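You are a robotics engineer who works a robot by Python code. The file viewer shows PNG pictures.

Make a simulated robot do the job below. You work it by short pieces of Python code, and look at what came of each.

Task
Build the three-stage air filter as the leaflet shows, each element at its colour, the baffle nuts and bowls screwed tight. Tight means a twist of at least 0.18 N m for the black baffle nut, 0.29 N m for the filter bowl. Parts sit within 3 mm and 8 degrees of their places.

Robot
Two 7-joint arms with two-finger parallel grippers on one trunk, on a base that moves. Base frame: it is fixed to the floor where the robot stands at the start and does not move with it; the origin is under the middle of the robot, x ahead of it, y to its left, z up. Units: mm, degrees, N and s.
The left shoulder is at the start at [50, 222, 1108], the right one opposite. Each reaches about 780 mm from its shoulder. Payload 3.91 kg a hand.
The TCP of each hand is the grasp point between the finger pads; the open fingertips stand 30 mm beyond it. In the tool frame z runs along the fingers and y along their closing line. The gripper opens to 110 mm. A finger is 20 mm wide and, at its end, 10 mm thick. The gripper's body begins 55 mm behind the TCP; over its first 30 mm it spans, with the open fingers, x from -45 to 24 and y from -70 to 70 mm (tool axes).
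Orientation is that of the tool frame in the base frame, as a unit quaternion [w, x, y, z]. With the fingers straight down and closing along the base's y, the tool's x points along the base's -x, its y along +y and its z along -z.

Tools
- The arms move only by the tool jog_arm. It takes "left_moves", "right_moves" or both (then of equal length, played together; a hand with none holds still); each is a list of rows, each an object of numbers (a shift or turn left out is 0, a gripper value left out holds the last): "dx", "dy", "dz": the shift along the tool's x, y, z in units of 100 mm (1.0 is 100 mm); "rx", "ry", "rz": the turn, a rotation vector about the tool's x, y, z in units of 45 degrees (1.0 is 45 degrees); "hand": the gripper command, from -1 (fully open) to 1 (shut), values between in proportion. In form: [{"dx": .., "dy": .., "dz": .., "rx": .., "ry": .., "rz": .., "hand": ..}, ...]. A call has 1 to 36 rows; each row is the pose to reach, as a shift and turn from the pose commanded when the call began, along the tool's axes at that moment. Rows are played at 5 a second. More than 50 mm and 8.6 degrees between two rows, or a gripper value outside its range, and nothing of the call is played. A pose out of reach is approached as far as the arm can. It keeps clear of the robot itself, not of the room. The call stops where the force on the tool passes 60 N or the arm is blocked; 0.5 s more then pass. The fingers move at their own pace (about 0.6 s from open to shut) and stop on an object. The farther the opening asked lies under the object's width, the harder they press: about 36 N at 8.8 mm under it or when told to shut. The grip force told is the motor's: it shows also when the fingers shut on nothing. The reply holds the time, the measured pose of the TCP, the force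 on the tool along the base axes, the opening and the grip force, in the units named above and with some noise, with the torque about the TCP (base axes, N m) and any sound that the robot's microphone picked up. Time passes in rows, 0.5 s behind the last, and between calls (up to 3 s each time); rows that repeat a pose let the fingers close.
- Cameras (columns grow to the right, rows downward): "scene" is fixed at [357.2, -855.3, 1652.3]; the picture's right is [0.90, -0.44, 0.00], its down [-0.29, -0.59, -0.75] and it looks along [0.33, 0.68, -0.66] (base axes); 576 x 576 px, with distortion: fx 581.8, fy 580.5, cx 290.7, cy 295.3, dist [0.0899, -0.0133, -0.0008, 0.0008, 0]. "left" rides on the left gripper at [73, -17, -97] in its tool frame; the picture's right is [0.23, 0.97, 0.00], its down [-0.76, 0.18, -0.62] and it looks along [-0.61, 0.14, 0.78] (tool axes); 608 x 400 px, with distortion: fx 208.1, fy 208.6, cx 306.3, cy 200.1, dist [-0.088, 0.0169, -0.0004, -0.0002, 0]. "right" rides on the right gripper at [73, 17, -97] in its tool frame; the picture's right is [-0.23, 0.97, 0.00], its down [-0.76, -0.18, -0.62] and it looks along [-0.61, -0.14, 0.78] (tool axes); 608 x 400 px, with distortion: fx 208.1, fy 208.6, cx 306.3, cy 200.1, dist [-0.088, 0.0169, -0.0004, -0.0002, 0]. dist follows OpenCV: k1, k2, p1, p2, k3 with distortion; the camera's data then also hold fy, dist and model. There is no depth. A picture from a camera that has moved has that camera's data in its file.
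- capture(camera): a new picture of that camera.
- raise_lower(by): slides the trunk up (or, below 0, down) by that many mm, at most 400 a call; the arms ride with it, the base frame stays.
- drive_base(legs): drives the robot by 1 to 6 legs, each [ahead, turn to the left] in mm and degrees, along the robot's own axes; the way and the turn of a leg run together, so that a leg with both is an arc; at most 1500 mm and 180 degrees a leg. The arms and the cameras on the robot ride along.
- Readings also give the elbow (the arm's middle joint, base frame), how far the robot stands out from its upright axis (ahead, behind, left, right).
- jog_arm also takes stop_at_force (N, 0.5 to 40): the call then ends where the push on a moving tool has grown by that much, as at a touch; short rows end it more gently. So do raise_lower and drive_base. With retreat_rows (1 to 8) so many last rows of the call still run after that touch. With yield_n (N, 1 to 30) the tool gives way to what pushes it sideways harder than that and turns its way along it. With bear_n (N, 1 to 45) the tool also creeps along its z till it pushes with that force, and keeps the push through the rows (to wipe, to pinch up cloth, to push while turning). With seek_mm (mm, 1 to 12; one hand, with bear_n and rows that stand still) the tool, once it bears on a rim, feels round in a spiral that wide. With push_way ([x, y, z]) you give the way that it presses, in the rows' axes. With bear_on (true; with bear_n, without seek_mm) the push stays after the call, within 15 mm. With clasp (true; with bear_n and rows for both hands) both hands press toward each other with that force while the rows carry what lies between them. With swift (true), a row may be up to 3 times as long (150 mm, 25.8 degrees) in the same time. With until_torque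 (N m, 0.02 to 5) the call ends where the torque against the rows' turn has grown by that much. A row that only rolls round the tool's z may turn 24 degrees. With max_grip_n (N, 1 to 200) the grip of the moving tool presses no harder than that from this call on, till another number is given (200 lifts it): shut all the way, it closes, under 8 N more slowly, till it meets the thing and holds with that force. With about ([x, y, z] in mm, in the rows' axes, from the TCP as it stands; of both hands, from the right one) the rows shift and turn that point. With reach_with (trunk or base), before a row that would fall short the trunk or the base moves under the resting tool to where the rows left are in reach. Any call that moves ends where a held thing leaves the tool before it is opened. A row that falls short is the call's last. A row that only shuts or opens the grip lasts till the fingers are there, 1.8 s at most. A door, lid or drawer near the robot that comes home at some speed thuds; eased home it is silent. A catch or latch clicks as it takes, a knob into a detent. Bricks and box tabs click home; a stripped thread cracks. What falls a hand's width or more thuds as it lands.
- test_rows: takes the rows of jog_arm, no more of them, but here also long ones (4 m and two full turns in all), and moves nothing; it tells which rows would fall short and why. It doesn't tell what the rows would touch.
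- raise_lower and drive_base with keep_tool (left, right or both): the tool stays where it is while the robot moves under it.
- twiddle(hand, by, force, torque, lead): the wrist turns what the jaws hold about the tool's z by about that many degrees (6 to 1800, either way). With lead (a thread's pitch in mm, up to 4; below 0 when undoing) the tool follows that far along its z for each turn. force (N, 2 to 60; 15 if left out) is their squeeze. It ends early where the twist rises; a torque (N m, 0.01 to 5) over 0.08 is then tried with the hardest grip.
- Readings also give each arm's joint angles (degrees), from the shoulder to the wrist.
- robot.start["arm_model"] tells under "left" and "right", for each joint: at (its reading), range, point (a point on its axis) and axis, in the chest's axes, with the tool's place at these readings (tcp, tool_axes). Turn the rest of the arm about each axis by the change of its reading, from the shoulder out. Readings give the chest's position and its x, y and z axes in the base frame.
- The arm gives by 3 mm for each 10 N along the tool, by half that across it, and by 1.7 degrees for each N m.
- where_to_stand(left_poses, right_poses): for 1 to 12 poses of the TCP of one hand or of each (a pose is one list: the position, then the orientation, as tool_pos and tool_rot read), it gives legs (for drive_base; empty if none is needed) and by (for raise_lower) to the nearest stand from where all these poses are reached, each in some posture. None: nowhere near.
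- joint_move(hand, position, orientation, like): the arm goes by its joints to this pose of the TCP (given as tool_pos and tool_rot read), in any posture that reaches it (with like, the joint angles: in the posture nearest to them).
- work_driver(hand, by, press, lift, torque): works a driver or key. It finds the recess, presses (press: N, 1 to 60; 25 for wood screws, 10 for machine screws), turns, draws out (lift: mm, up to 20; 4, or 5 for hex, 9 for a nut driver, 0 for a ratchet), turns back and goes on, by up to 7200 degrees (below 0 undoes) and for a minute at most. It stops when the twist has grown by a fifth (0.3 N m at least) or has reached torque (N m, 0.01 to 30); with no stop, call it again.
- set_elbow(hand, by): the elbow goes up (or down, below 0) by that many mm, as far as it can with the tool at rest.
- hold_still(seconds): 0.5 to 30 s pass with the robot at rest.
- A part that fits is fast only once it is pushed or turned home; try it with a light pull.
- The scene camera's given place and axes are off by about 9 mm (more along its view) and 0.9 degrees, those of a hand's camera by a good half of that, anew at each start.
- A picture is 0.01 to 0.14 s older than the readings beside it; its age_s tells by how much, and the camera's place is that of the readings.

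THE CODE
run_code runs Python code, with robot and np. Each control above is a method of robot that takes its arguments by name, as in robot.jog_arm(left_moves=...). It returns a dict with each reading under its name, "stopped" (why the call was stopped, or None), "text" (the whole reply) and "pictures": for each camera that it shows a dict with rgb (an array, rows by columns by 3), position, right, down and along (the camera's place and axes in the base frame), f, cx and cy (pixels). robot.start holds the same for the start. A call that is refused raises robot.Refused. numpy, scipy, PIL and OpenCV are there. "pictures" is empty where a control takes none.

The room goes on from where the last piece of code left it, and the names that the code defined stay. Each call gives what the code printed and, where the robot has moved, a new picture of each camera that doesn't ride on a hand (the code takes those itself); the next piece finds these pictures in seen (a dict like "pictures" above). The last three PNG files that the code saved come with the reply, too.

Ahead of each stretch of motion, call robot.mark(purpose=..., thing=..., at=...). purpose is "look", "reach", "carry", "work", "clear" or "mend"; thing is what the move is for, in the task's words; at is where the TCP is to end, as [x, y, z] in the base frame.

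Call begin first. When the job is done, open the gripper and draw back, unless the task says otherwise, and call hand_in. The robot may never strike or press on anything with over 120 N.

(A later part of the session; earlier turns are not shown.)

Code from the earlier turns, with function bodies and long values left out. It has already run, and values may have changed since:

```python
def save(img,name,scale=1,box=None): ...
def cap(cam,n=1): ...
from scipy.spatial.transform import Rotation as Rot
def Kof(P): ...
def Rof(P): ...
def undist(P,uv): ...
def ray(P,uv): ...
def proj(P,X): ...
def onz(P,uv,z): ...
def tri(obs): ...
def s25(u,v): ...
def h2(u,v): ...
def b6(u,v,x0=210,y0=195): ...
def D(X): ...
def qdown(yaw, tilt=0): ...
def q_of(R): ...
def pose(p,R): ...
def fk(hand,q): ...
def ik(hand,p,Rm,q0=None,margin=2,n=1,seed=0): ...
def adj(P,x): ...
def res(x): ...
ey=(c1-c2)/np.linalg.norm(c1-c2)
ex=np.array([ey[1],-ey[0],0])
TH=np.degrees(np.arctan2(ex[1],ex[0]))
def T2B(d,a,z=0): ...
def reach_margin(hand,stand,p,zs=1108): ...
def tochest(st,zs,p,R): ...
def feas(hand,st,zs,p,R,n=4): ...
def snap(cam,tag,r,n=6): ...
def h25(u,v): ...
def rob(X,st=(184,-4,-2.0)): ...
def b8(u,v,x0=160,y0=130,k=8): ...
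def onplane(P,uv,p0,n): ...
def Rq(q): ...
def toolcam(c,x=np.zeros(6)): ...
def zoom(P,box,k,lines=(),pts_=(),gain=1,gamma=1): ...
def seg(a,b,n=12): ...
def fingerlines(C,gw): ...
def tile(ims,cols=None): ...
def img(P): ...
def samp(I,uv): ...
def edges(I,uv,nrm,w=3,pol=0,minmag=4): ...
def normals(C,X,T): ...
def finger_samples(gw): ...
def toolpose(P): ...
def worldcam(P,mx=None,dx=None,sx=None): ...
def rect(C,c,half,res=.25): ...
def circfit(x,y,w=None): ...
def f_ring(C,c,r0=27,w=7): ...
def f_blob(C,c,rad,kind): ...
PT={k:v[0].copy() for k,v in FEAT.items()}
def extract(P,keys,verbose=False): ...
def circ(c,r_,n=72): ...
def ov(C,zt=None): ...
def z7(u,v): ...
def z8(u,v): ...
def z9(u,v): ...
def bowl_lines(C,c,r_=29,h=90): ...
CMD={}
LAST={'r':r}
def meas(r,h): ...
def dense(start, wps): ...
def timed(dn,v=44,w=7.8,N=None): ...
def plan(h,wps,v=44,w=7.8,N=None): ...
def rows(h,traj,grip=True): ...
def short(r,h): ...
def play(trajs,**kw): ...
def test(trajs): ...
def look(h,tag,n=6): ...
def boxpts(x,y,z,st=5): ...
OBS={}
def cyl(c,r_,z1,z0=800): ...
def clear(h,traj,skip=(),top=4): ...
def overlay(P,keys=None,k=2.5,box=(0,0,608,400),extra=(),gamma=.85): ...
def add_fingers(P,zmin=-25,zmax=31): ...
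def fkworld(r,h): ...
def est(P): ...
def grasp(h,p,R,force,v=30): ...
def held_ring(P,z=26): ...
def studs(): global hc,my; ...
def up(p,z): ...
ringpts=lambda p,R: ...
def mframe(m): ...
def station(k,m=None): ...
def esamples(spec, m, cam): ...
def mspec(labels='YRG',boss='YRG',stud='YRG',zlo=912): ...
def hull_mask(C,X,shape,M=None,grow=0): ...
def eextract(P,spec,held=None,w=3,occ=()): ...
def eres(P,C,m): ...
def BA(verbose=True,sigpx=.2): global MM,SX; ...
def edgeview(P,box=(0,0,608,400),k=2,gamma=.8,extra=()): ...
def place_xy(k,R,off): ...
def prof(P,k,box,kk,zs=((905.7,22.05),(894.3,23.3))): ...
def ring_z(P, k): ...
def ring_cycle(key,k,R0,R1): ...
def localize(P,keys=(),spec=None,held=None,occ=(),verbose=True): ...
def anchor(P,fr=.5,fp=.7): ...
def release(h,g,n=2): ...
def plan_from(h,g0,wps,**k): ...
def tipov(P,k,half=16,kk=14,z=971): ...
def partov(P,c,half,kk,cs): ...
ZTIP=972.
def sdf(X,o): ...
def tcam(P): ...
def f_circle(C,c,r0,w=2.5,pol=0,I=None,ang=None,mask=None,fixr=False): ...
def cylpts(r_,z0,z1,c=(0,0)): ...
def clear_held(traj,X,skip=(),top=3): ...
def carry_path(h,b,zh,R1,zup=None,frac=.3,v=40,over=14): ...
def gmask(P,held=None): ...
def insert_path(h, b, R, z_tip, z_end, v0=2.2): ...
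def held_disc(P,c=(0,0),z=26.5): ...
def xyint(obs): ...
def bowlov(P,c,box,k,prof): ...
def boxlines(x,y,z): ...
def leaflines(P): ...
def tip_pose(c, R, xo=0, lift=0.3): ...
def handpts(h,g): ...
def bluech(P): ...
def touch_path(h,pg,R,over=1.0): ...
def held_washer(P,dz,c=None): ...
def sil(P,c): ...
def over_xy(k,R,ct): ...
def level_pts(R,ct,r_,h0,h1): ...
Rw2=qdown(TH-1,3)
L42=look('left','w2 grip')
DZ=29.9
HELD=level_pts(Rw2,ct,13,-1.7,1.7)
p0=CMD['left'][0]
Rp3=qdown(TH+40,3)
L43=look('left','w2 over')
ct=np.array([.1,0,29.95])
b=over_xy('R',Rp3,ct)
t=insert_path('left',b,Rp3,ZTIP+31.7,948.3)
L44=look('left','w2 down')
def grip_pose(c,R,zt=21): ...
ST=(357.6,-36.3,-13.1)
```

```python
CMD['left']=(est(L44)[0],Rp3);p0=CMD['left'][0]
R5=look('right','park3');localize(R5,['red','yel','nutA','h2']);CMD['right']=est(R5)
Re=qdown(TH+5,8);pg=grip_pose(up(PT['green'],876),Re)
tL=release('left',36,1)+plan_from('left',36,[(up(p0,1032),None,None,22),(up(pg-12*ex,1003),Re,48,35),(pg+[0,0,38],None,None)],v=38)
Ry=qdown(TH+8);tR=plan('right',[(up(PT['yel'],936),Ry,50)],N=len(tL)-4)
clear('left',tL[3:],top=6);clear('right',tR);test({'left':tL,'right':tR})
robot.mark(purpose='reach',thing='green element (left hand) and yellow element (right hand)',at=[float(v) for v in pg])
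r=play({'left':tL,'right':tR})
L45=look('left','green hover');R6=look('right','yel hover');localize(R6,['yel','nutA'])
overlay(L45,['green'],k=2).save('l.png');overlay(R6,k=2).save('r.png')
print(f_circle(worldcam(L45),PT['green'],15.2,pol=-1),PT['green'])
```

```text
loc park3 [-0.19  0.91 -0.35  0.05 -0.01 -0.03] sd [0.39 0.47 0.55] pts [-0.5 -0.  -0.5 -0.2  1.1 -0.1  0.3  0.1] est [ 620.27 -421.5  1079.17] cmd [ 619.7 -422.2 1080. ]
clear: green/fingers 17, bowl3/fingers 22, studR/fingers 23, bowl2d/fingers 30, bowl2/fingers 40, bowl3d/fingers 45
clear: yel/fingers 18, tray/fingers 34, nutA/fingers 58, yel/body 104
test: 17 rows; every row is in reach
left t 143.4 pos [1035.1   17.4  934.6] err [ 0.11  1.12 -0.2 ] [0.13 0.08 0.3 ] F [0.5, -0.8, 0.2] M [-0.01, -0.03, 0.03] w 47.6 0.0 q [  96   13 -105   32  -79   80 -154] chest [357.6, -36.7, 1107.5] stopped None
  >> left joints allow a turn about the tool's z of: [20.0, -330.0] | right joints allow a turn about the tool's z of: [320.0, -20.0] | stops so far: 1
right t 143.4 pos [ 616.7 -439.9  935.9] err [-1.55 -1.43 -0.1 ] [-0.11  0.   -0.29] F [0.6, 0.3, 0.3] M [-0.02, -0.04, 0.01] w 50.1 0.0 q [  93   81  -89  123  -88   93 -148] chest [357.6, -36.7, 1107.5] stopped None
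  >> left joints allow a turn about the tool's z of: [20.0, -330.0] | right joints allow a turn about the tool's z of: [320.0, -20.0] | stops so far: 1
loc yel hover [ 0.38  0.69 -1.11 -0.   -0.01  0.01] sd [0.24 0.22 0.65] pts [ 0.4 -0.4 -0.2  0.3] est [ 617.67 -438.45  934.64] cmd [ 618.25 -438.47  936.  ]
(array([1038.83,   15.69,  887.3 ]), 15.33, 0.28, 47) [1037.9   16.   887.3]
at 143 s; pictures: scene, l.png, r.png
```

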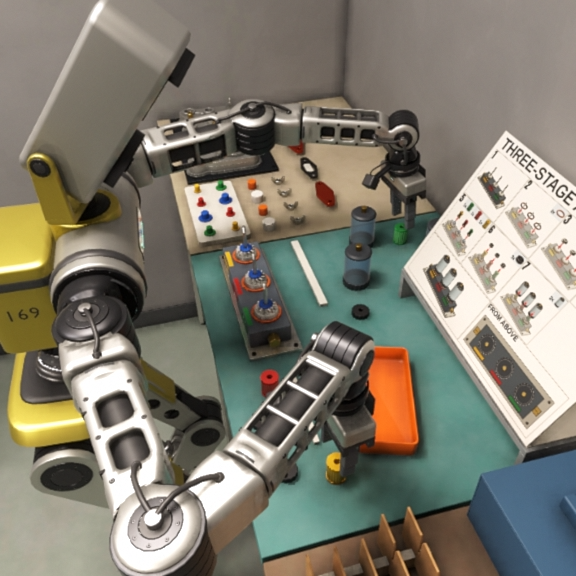

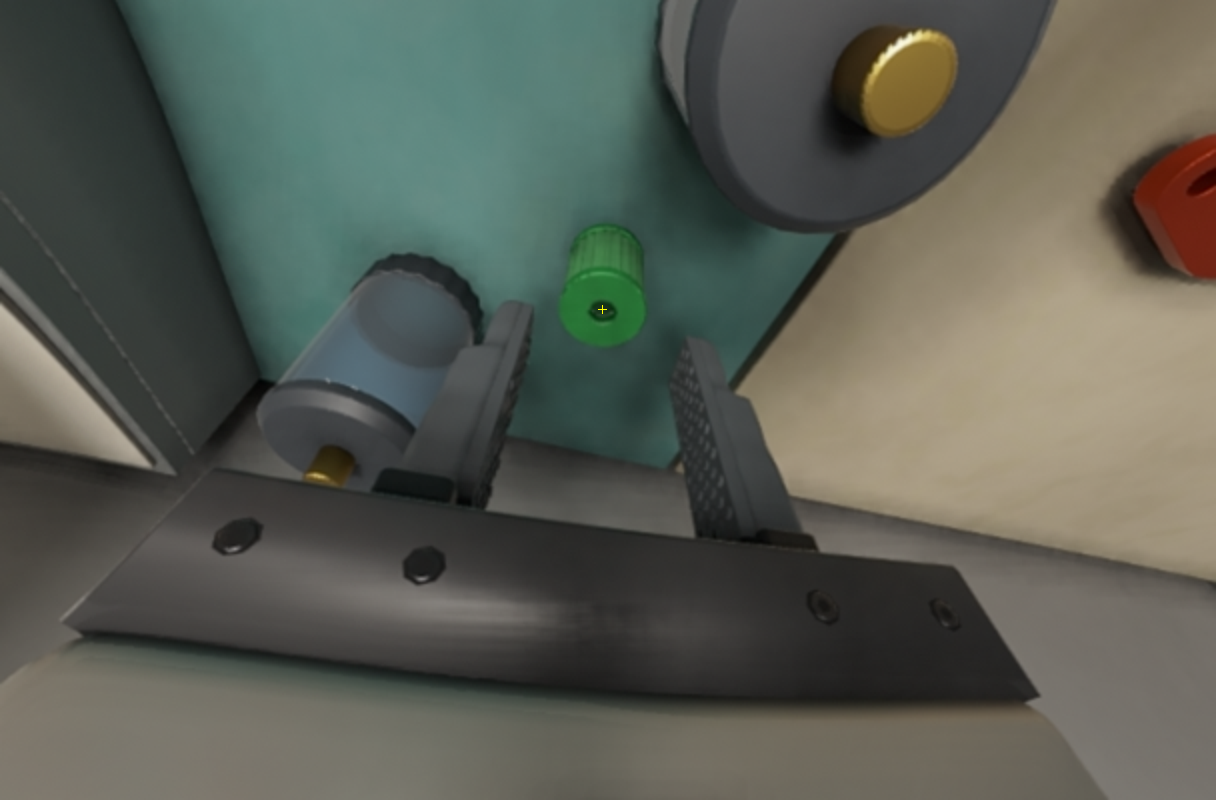

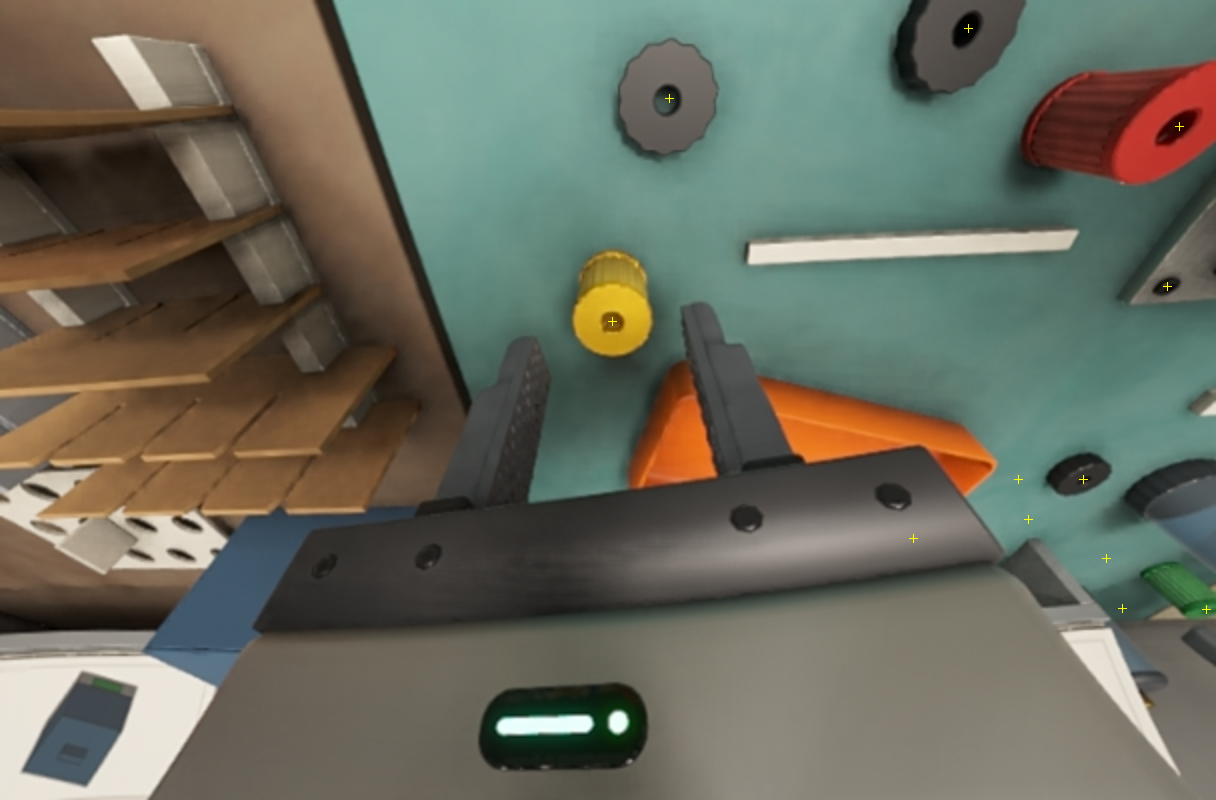

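```python
add_fingers(R6);localize(R6,['yel','nutA','nutB','red','h2']);anchor(R6)
def f_elem(C,c,col):
    I=img(C);ch={'green':I[...,1]-I[...,2],'yel':I[...,0]-I[...,2],'red':I[...,0]-I[...,1]}[col]
    h=f_circle(C,c,4.7,pol=1,I=ch,w=2.5);d=np.array(c)-C['position'];a0=np.degrees(np.arctan2(d[1],d[0]))
    o=f_circle(C,h[0],15.2,pol=-1,I=ch,w=2.5,ang=a0+np.arange(-96,97,6));return h,o
hL,oL=f_elem(worldcam(L45),PT['green'],'green');hR,oR=f_elem(worldcam(R6),PT['yel'],'yel');print(hL,oL,hR,oR,sep='\n')
anchor(L45)
pgL=grip_pose(up(.5*(hL[0]+oL[0]),876),Re);pgR=up(.5*(hR[0]+oR[0]),897)
tL=plan('left',[(pgL,Re,None)],v=18);tR=plan('right',[(pgR,Ry,None)],v=18,N=len(tL))
tL.append((pgL,Re,0.));tR.append((pgR,Ry,0.))
r=play({'left':tL,'right':tR},max_grip_n=14)
L46=look('left','green grip');R7=look('right','yel grip');localize(R7,['nutA','nutB','h2'])
for P,k in((L46,'green'),(R7,'yel')):
    p,R=est(P);h,o=f_elem(worldcam(P),PT[k],k);print(k,p,h,o,R.inv().apply(h[0]-p),R.inv().apply(o[0]-p))
tile([zoom(P,(255,115,355,225),7,[proj(worldcam(P),circ(up(f_elem(worldcam(P),PT[k],k)[0][0],z),15.2)) for z in(887.3,847.5)],gamma=.8) for P,k in((L46,'green'),(R7,'yel'))]).save('a.png')
```

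```text
fing -1 [0.36, 0.47, 0.57]
fing 1 [-0.31, 0.27, -0.55]
loc yel hover [ 0.14  0.79 -0.27 -0.03  0.04 -0.02] sd [0.23 0.21 0.35] pts [ 0.4 -0.9 -0.9  1.7  0.7 -0.1  0.2 -0.2 -0.6  0. ] est [ 617.43 -438.34  935.49] cmd [ 618.25 -438.47  936.  ]
anchor [-0.82  0.13 -0.51] [-0.13  0.06 -0.32]
(array([1038.8,   16. ,  887.3]), 4.55, 0.19, 60)
(array([1039.06,   15.87,  887.3 ]), 15.27, 0.04, 32)
(array([ 618.3 , -438.59,  887.33]), 4.39, 0.2, 58)
(array([ 618.45, -438.66,  887.33]), 15.38, 0.04, 28)
anchor [ 0.89  1.94 -0.25] [0.05 0.1  0.27]
left t 146.1 pos [1035.7   16.   897.2] err [-0.32 -0.21  0.4 ] [-0.06  0.08 -0.18] F [-0.3, -0.1, -0.1] M [-0.01, 0.0, 0.0] w 30.4 13.6 q [  92   13 -105   32  -80   76 -154] chest [357.6, -36.6, 1107.5] stopped None
  >> left joints allow a turn about the tool's z of: [10.0, -330.0] | right joints allow a turn about the tool's z of: [320.0, -20.0] | stops so far: 1
right t 146.1 pos [ 619.9 -440.1  897.8] err [ 1.52 -1.48  0.8 ] [-0.11  0.12  0.17] F [0.0, -0.2, -0.1] M [0.03, -0.01, -0.01] w 30.0 12.5 q [  88   80  -92  123  -92   87 -149] chest [357.6, -36.6, 1107.5] stopped None
  >> left joints allow a turn about the tool's z of: [10.0, -330.0] | right joints allow a turn about the tool's z of: [320.0, -20.0] | stops so far: 1
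loc yel grip [-0.3   1.43 -0.16  0.03 -0.02  0.39] sd [0.29 0.24 0.43] pts [-0.4 -0.9  0.2 33.7  0.3 -1. ] est [ 619.56 -439.01  897.16] cmd [ 618.38 -438.62  897.  ]
green [1036.09   16.03  897.11] (array([1039.71,   15.72,  887.3 ]), 4.31, 0.06, 21) (array([1040.32,   15.94,  887.3 ]), 15.35, 0.04, 26) [-2.24  0.07 10.22] [-2.82  0.35 10.3 ]
yel [ 619.56 -439.01  897.16] (array([ 619.02, -439.16,  887.33]), 4.68, 0.05, 31) (array([ 619.19, -439.13,  887.33]), 15.06, 0.07, 29) [ 0.53 -0.14  9.83] [ 0.35 -0.11  9.83]
at 146 s; pictures: scene, a.png
```

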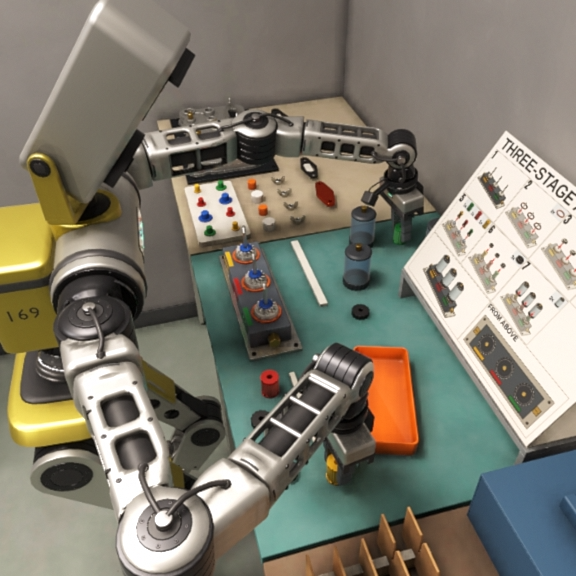

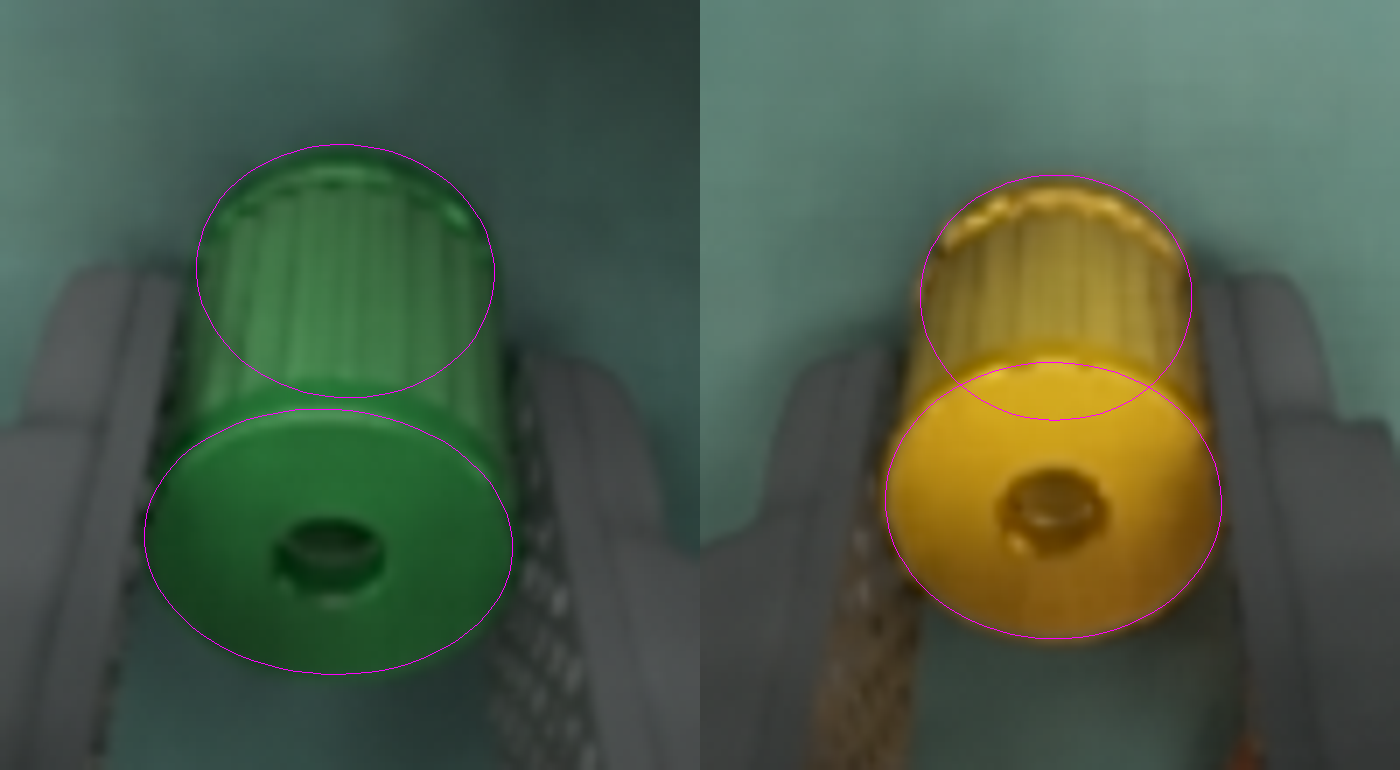

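```python
R7['dx']=np.zeros(6);localize(R7,['nutA','h2']);p,R=est(R7);h,o=f_elem(worldcam(R7),PT['yel'],'yel');ctY=R.inv().apply(.5*(h[0]+o[0])-p);print(ctY)
OBS.pop('green');ct=np.array([-1.9,.15,10.0]);HELD=level_pts(Re,ct,15.4,-40,0);p0=CMD['left'][0]
Rg8=qdown(TH+35,8);b=over_xy('G',Rg8,ct)
t=plan('left',[(up(p0-5*ex,1000),None,None,30),(up(.7*p0+.3*b,1042),None,None,45),(up(b,1043),Rg8,None,30),(up(b,1028),None,None)],v=38)
clear('left',[(p,R,31) for p,R,g in t[1:]]);clear_held(t[1:],HELD);test({'left':t})
robot.mark(purpose='carry',thing='green element onto the green stud',at=[float(v) for v in up(b,968)])
r=play({'left':t})
L47=look('left','green over');localize(L47,['nutC','h1','h2'],mspec(boss='',zlo=928),HELD);edgeview(L47).save('l.png')
def held_elem(P,ct,col,R0):
    p,R=est(P);h,o=f_elem(worldcam(P),p+R.apply(ct),col);print(col,h[1:],o[1:],R.inv().apply(h[0]-p),R.inv().apply(o[0]-p))
held_elem(L47,ct,'green',Rg8);print(b)
tile([zoom(P,(255,115,355,225),7,gamma=.8) for P in(L46,L47)]).save('a.png')
```

```text
loc yel grip [-0.54  1.35 -0.27 -0.01  0.01  0.34] sd [0.22 0.21 0.51] pts [ 0.   0.3  0.1 -0.4] est [ 619.32 -439.09  897.04] cmd [ 618.38 -438.62  897.  ]
[ 0.55 -0.11  9.71]
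clear: studG/fingers 26, bowl3/fingers 30, bowl2/fingers 40, bowl2d/fingers 48
held clear: studG 6, bowl2 36, bowl2d 43
test: 17 rows; every row is in reach
left t 149.8 pos [ 649.4 -109.8 1027.6] err [-0.47  0.7  -0.4 ] [ 0.28 -0.04 -0.22] F [-0.3, 0.4, 0.1] M [-0.02, 0.03, 0.02] w 30.4 14.1 q [125  11 -99 114 -64  81 -45] chest [358.2, -36.2, 1108.2] stopped None
  >> left joints allow a turn about the tool's z of: [130.0, -260.0] | stops so far: 1
loc green over [-0.33 -0.52 -0.13  0.03  0.02 -0.04] sd [0.26 0.26 0.32] pts [-0.3 -0.6  0.   0.2  0.3 -0.4] est [ 648.6  -109.88 1027.4 ] cmd [ 649.87 -110.5  1028.  ]
   edges [(19, 0.05), (20, 0.09), (26, 0.21)]
green (4.94, 0.03, 17) (15.25, 0.08, 20) [-2.94  0.37 10.15] [-2.64  0.49 10.11]
[ 649.87 -110.5     0.  ]
at 150 s; pictures: scene, l.png, a.png
```

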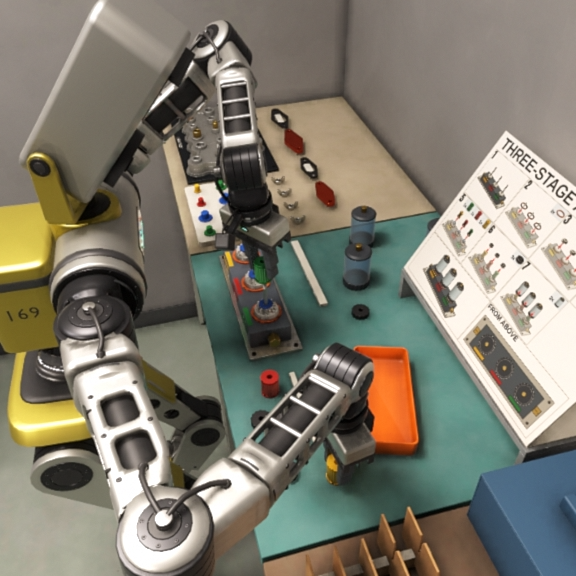

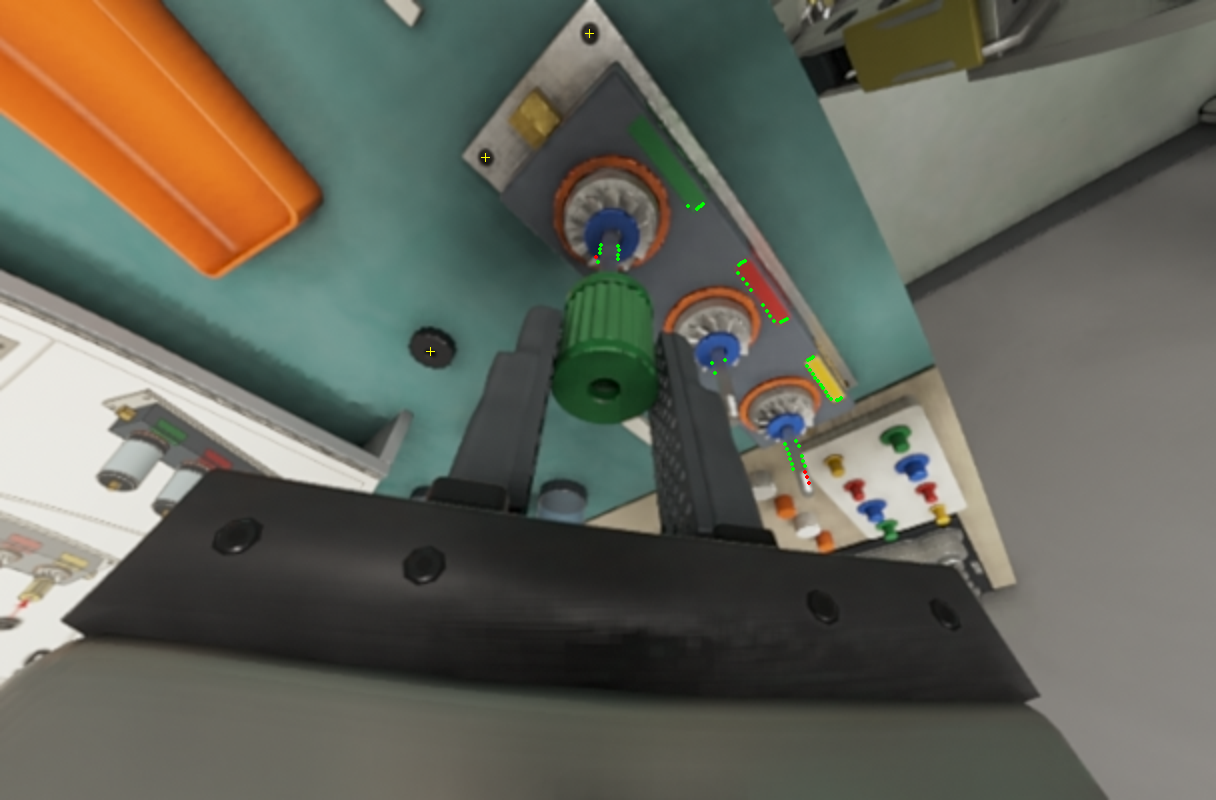

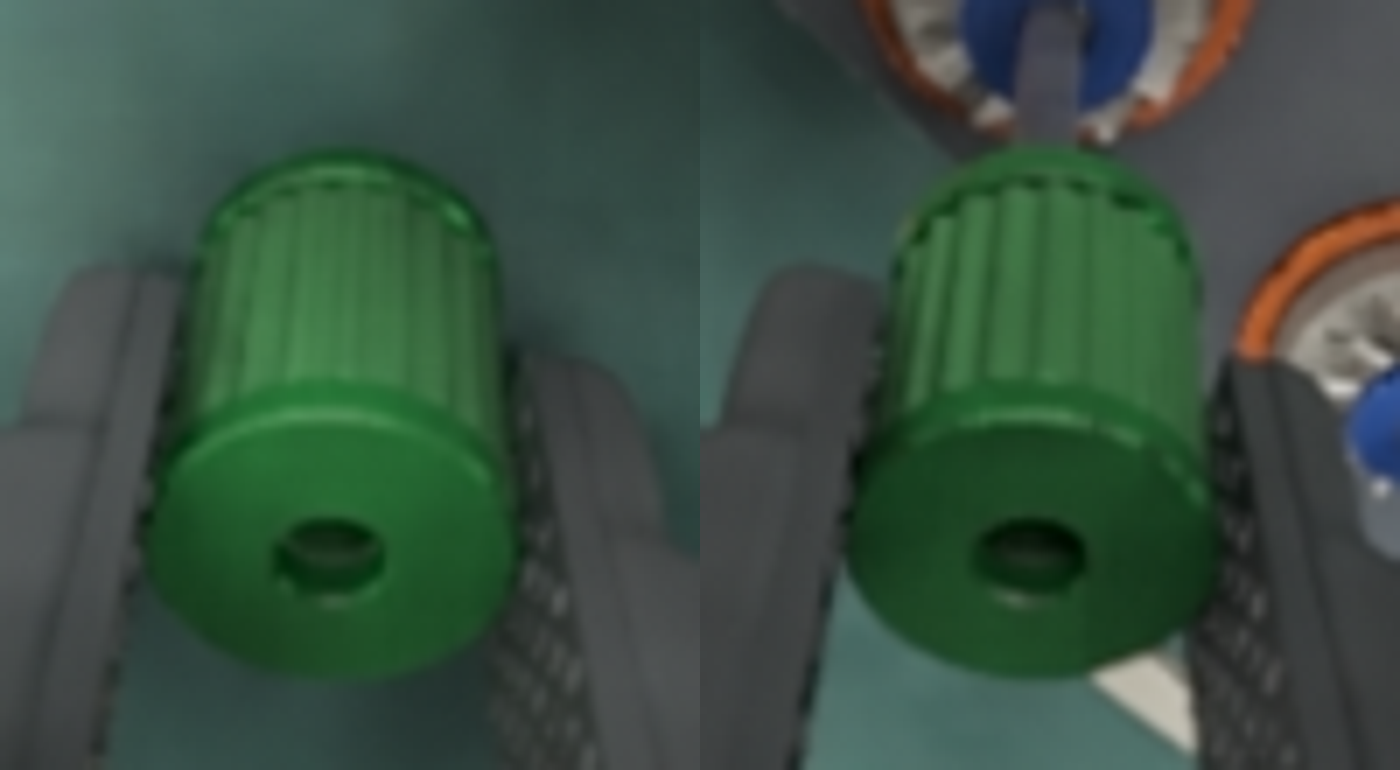

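```python
anchor(L47,fp=.85);ct=np.array([-2.25,.25,10.1]);b=over_xy('G',Rg8,ct)
t=insert_path('left',b,Rg8,ZTIP+49.5,968.3)
r=play({'left':t},stop_at_force=7)
L48=look('left','green down');localize(L48,['nutC','h1','h2'],mspec(boss='',stud='RY',zlo=928),HELD);edgeview(L48,(100,0,460,270),4).save('a.png');print(b)
```

```text
anchor [-1.27  0.61 -0.6 ] [ 0.19 -0.11 -0.21]
left t 153.5 pos [ 650.9 -110.8  968.1] err [ 1.32 -0.06 -0.2 ] [0.12 0.05 0.11] F [1.3, 0.8, 0.0] M [0.1, -0.03, 0.01] w 30.4 14.1 q [ 121    8 -105  117  -72   74  -41] chest [357.3, -35.0, 1107.3] stopped None
  >> left joints allow a turn about the tool's z of: [130.0, -260.0] | stops so far: 1
loc green down [-0.82 -0.05 -0.69 -0.03 -0.    0.02] sd [0.18 0.2  0.24] pts [-0.3 -0.1  0.1  0.2 -0.   0.1] est [ 650.06 -111.02  968.04] cmd [ 649.58 -110.74  968.3 ]
   edges [(21, 0.08), (20, 0.06), (7, 0.15)]
[ 649.58 -110.74    0.  ]
at 154 s; pictures: scene, a.png
```

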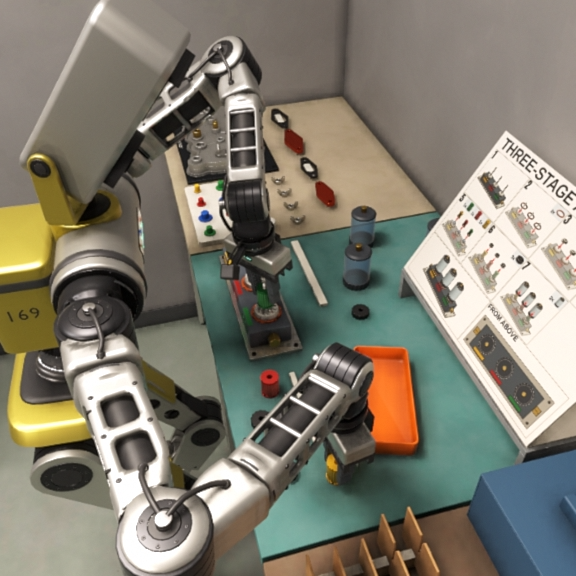

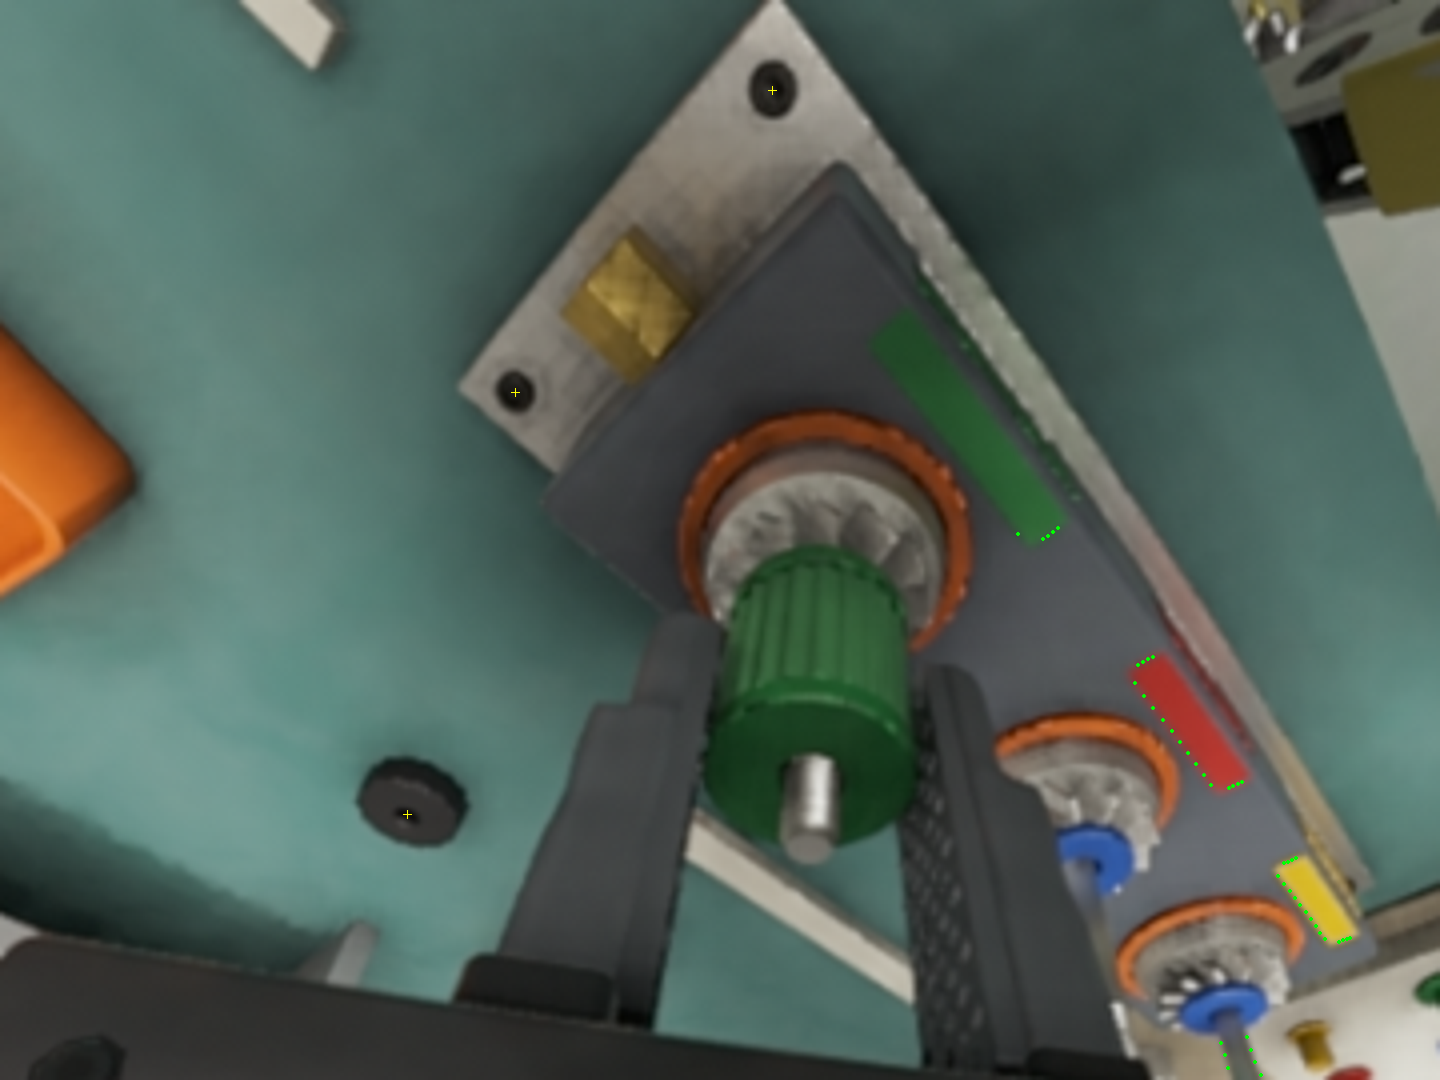

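```python
OBS['elG']=cyl(station('G'),15.5,958.6)
CMD['left']=(est(L48)[0],Rg8);p0=CMD['left'][0];anchor(R7)
Rpark=qdown(TH+35)
tL=release('left',42,1)+plan_from('left',42,[(up(p0,1030),None,None,22),(np.array([915,215,1035.]),Rpark,74)],v=44)
OBS.pop('yel');ct=ctY;HELD=level_pts(Ry,ct,15.4,-40,0);pr=CMD['right'][0]
RyY=qdown(TH-25);b=over_xy('Y',RyY,ct)
tR=[(pr,Ry,0.)]*3+plan('right',[(up(pr,985),None,None,35),(up(.72*pr+.28*b,1048),None,None,45),(up(b,1046),RyY,None,30),(up(b,1028),None,None)],v=40)
def armsim(h,traj,q0,st=None,zs=1108):
    st=st or ST;q=np.array(q0,float);out=[];Rz=Rot.from_euler('z',st[2],degrees=True)
    for p,R,g in traj:
        pc,Rc=tochest(st,zs,p,R);q,e=ik(h,pc,Rc,q0=q,margin=1);_,_,P_,_=fk(h,q);Wp=Rz.apply(P_)+[st[0],st[1],zs]
        out.append((q.copy(),e,np.vstack([np.linspace(Wp[1],Wp[3],8),np.linspace(Wp[3],Wp[5],8),np.linspace(Wp[5],p,6)])))
    return out
def apart(tL,tR):
    n=max(len(tL),len(tR));a=armsim('left',list(tL)+[tL[-1]]*(n-len(tL)),LAST['r']['left_joint angles']);b_=armsim('right',list(tR)+[tR[-1]]*(n-len(tR)),LAST['r']['right_joint angles'])
    print('axis gaps',[int(np.linalg.norm(x[2][:,None]-y[2][None],axis=2).min()) for x,y in zip(a,b_)],'ik',round(max(x[1] for x in a+b_),1),np.round(a[-1][0]),np.round(b_[-1][0]))
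apart(tL,tR);clear('left',tL[3:]);clear('right',[(p,R,31) for p,R,g in tR[4:]]);clear_held(tR[4:],HELD);test({'left':tL,'right':tR+[(up(b,z),RyY,0.) for z in(1000,968)]})
```

```text
anchor [ 0.95 -0.47  0.04] [-0.15  0.1   0.56]
axis gaps [308, 311, 315, 349, 386, 416, 427, 432, 439, 444, 444, 441, 410, 380, 352, 325, 301, 276, 252, 235, 229, 229] ik 0.3 [ 119.   56. -111.   80.  -75.   96. -121.] [112. -18. -88.  78. -69.  90. -62.]
clear: studR/fingers 26, studG/fingers 31, elG/fingers 39, studY/fingers 53
clear: studY/fingers 26, tray/fingers 34, studR/fingers 42, studG/fingers 43
held clear: studY 6, studR 25, studG 25
test: 24 rows; every row is in reach
at 154 s; pictures: scene
```

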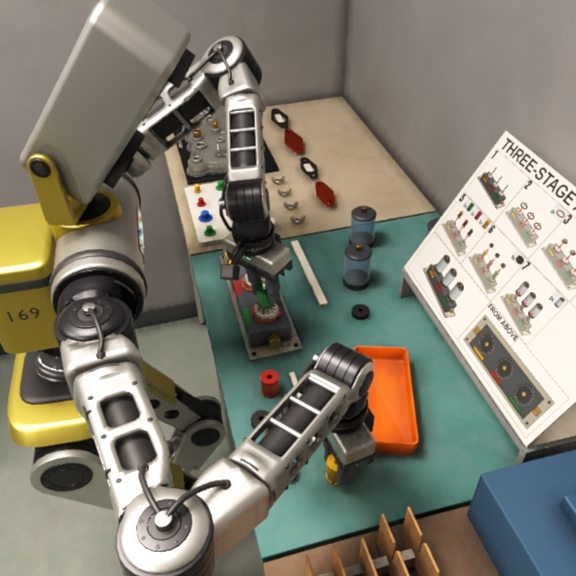

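```python
robot.mark(purpose='carry',thing='yellow element onto the yellow stud',at=[float(v) for v in up(b,968)])
r=play({'left':tL,'right':tR})
R8=look('right','yel over');localize(R8,['h4'],mspec(boss='',stud='YR',zlo=928),HELD);edgeview(R8).save('r.png');held_elem(R8,ct,'yel',RyY);print(b)
tile([zoom(P,(255,115,355,225),7,gamma=.8) for P in(R7,R8)]).save('a.png')
```

```text
left t 158.5 pos [ 915.4  215.2 1034. ] err [ 0.4  0.2 -1. ] [ 0.11  0.02 -0.17] F [-0.3, 0.9, -0.3] M [0.0, -0.01, -0.03] w 73.0 0.1 q [ 118   56 -110   80  -76   96 -121] chest [358.0, -35.9, 1109.2] stopped None
  >> left joints allow a turn about the tool's z of: [50.0, -300.0] | right joints allow a turn about the tool's z of: [150.0, -110.0] | stops so far: 1
right t 158.5 pos [ 686.4   66.8 1030.5] err [ 0.57 -1.01  2.5 ] [ 0.03  0.11 -0.18] F [0.1, 0.3, -0.3] M [0.02, 0.01, -0.01] w 30.0 12.9 q [113 -17 -89  78 -67  89 -62] chest [358.0, -35.9, 1109.2] stopped None
  >> left joints allow a turn about the tool's z of: [50.0, -300.0] | right joints allow a turn about the tool's z of: [150.0, -110.0] | stops so far: 1
loc yel over [-0.36  1.73 -0.26 -0.01  0.05  0.11] sd [0.29 0.32 0.49] pts [-0.4 -0.5] est [ 686.44   68.27 1030.24] cmd [ 685.83   67.81 1028.  ]
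   edges [(19, 0.07), (20, 0.06), (16, 0.26)]
yel (4.48, 0.12, 43) (14.91, 0.24, 20) [ 0.53 -0.02  9.71] [ 0.28 -0.15  9.71]
[685.83  67.81   0.  ]
at 158 s; pictures: scene, r.png, a.png
```

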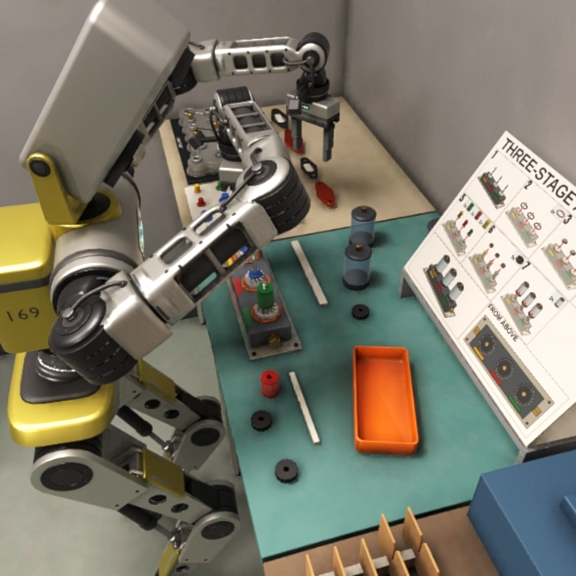

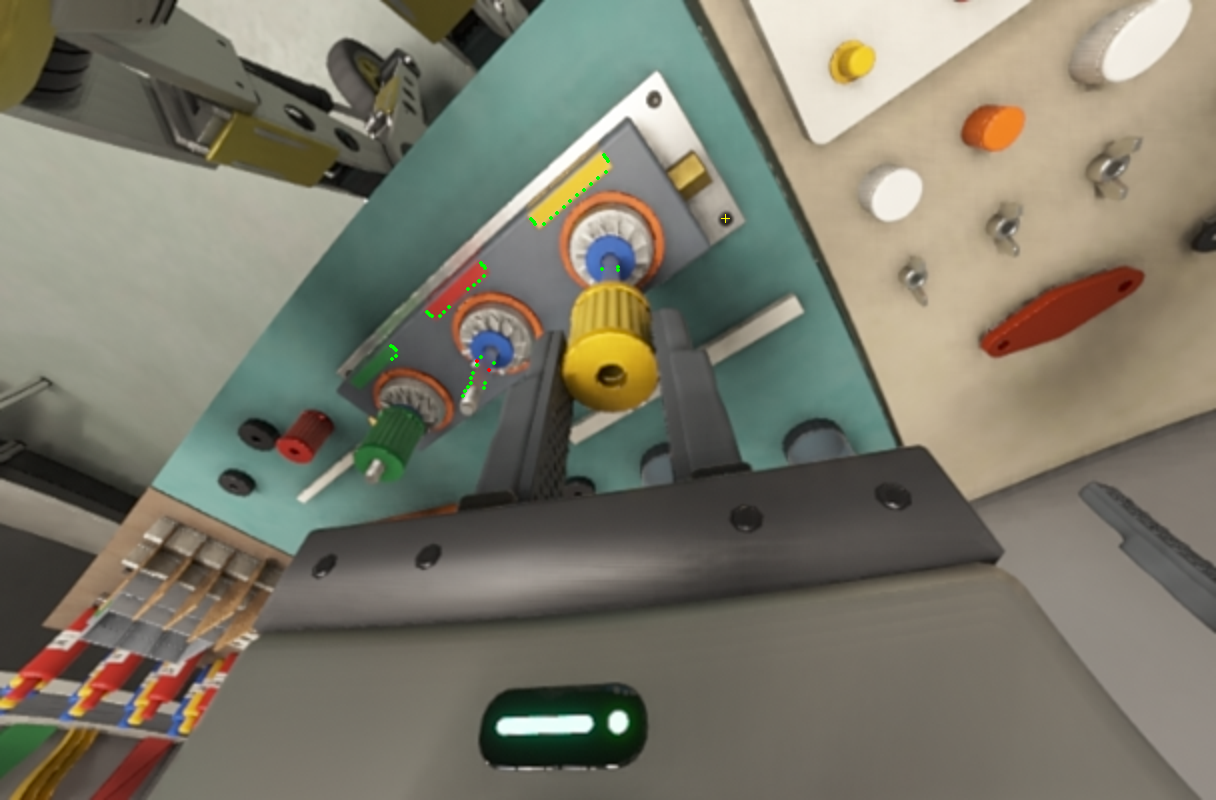

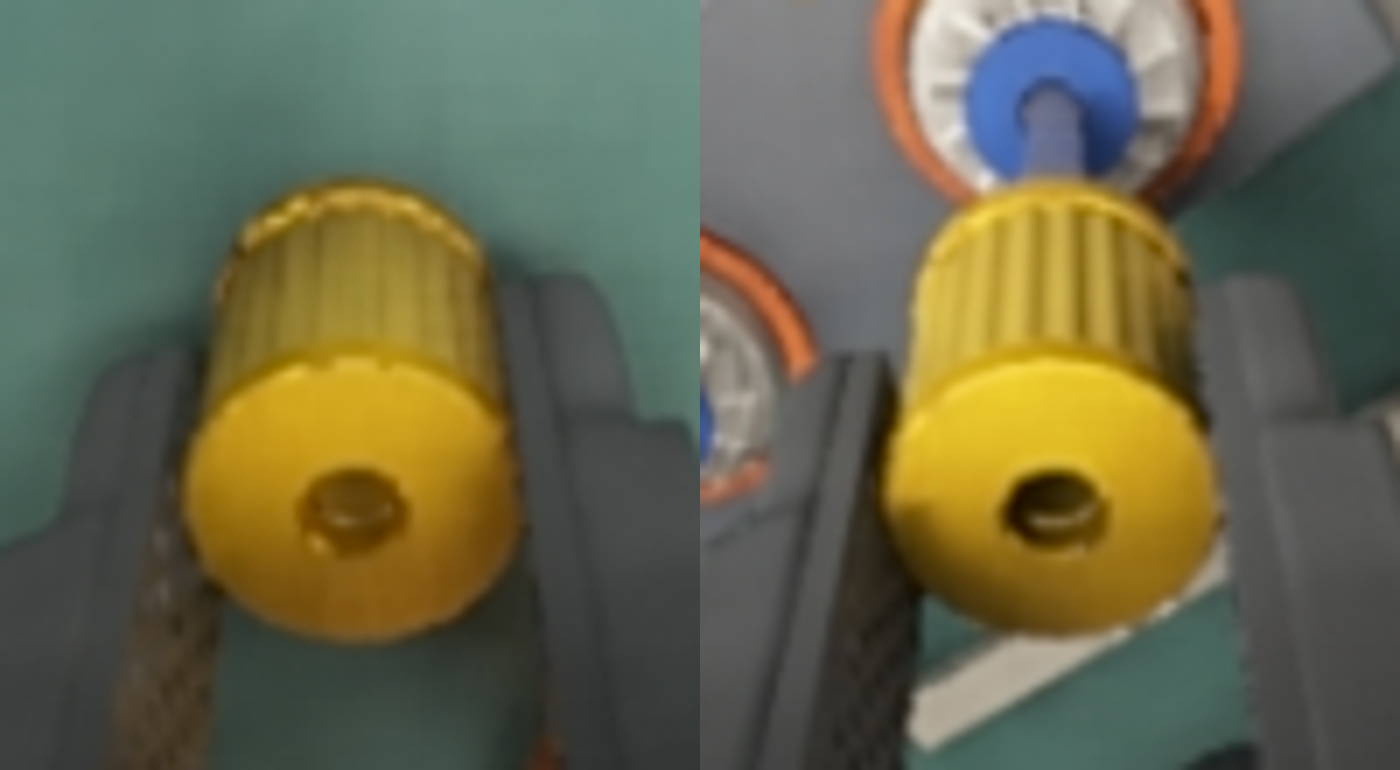

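```python
STACK={'G':'el'}
def occs():
    o=[]
    for k in'YRG':
        c=station(k);o.append(np.vstack([circ(up(c,z),18.6,24) for z in(906.5,915.5)]))
        if k in STACK:o.append(np.vstack([circ(up(c,z),15.5,24) for z in(918.5,958.5)]))
        if STACK.get(k) in('nut','bowl'):o.append(np.vstack([circ(up(c,z),18,24) for z in(958.5,971)]))
        if STACK.get(k)=='bowl':o.append(np.vstack([circ(up(c,z),29.5,24) for z in(895,986)]))
    return o
localize(R8,['h3','h4','red'],mspec(stud='YR',zlo=928),HELD,occs());edgeview(R8,(160,20,400,260),4).save('b.png')
anchor(R8,fp=.85);ct=np.array([.5,-.08,9.7]);b=over_xy('Y',RyY,ct)
t=insert_path('right',b,RyY,ZTIP+49.5,968.0)
r=play({'right':t},stop_at_force=7)
R9=look('right','yel down');localize(R9,['h3','h4'],mspec(stud='R',zlo=928),HELD,occs());edgeview(R9,(130,0,490,270),4).save('a.png');print(b)
```

```text
loc yel over [-0.43  1.56 -0.35  0.03  0.02  0.12] sd [0.26 0.24 0.39] pts [ 0.2  0.1 -0.3 -0.7  0.3 -0.1] est [ 686.38   68.1  1030.14] cmd [ 685.83   67.81 1028.  ]
   edges [(19, 0.06), (20, 0.08), (15, 0.1), (8, 0.3)]
anchor [0.55 0.29 2.14] [ 0.03  0.04 -0.15]
right t 162.0 pos [686.8  65.7 969.9] err [ 1.03 -2.12  1.9 ] [ 0.14  0.07 -0.18] F [-0.7, -0.8, 2.7] M [0.01, -0.01, 0.01] w 30.0 12.6 q [108 -18 -95  82 -72  82 -60] chest [357.8, -36.0, 1109.3] stopped None
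  >> right joints allow a turn about the tool's z of: [150.0, -110.0] | stops so far: 1
loc yel down [-0.97  1.75  0.54 -0.02 -0.01 -0.01] sd [0.15 0.19 0.29] pts [ 0.5  0.4 -0.  -0.3] est [685.47  67.41 969.56] cmd [685.77  67.82 968.  ]
   edges [(22, 0.05), (20, 0.06), (22, 0.08), (14, 0.3)]
[685.77  67.82   0.  ]
at 162 s; pictures: scene, b.png, a.png
```

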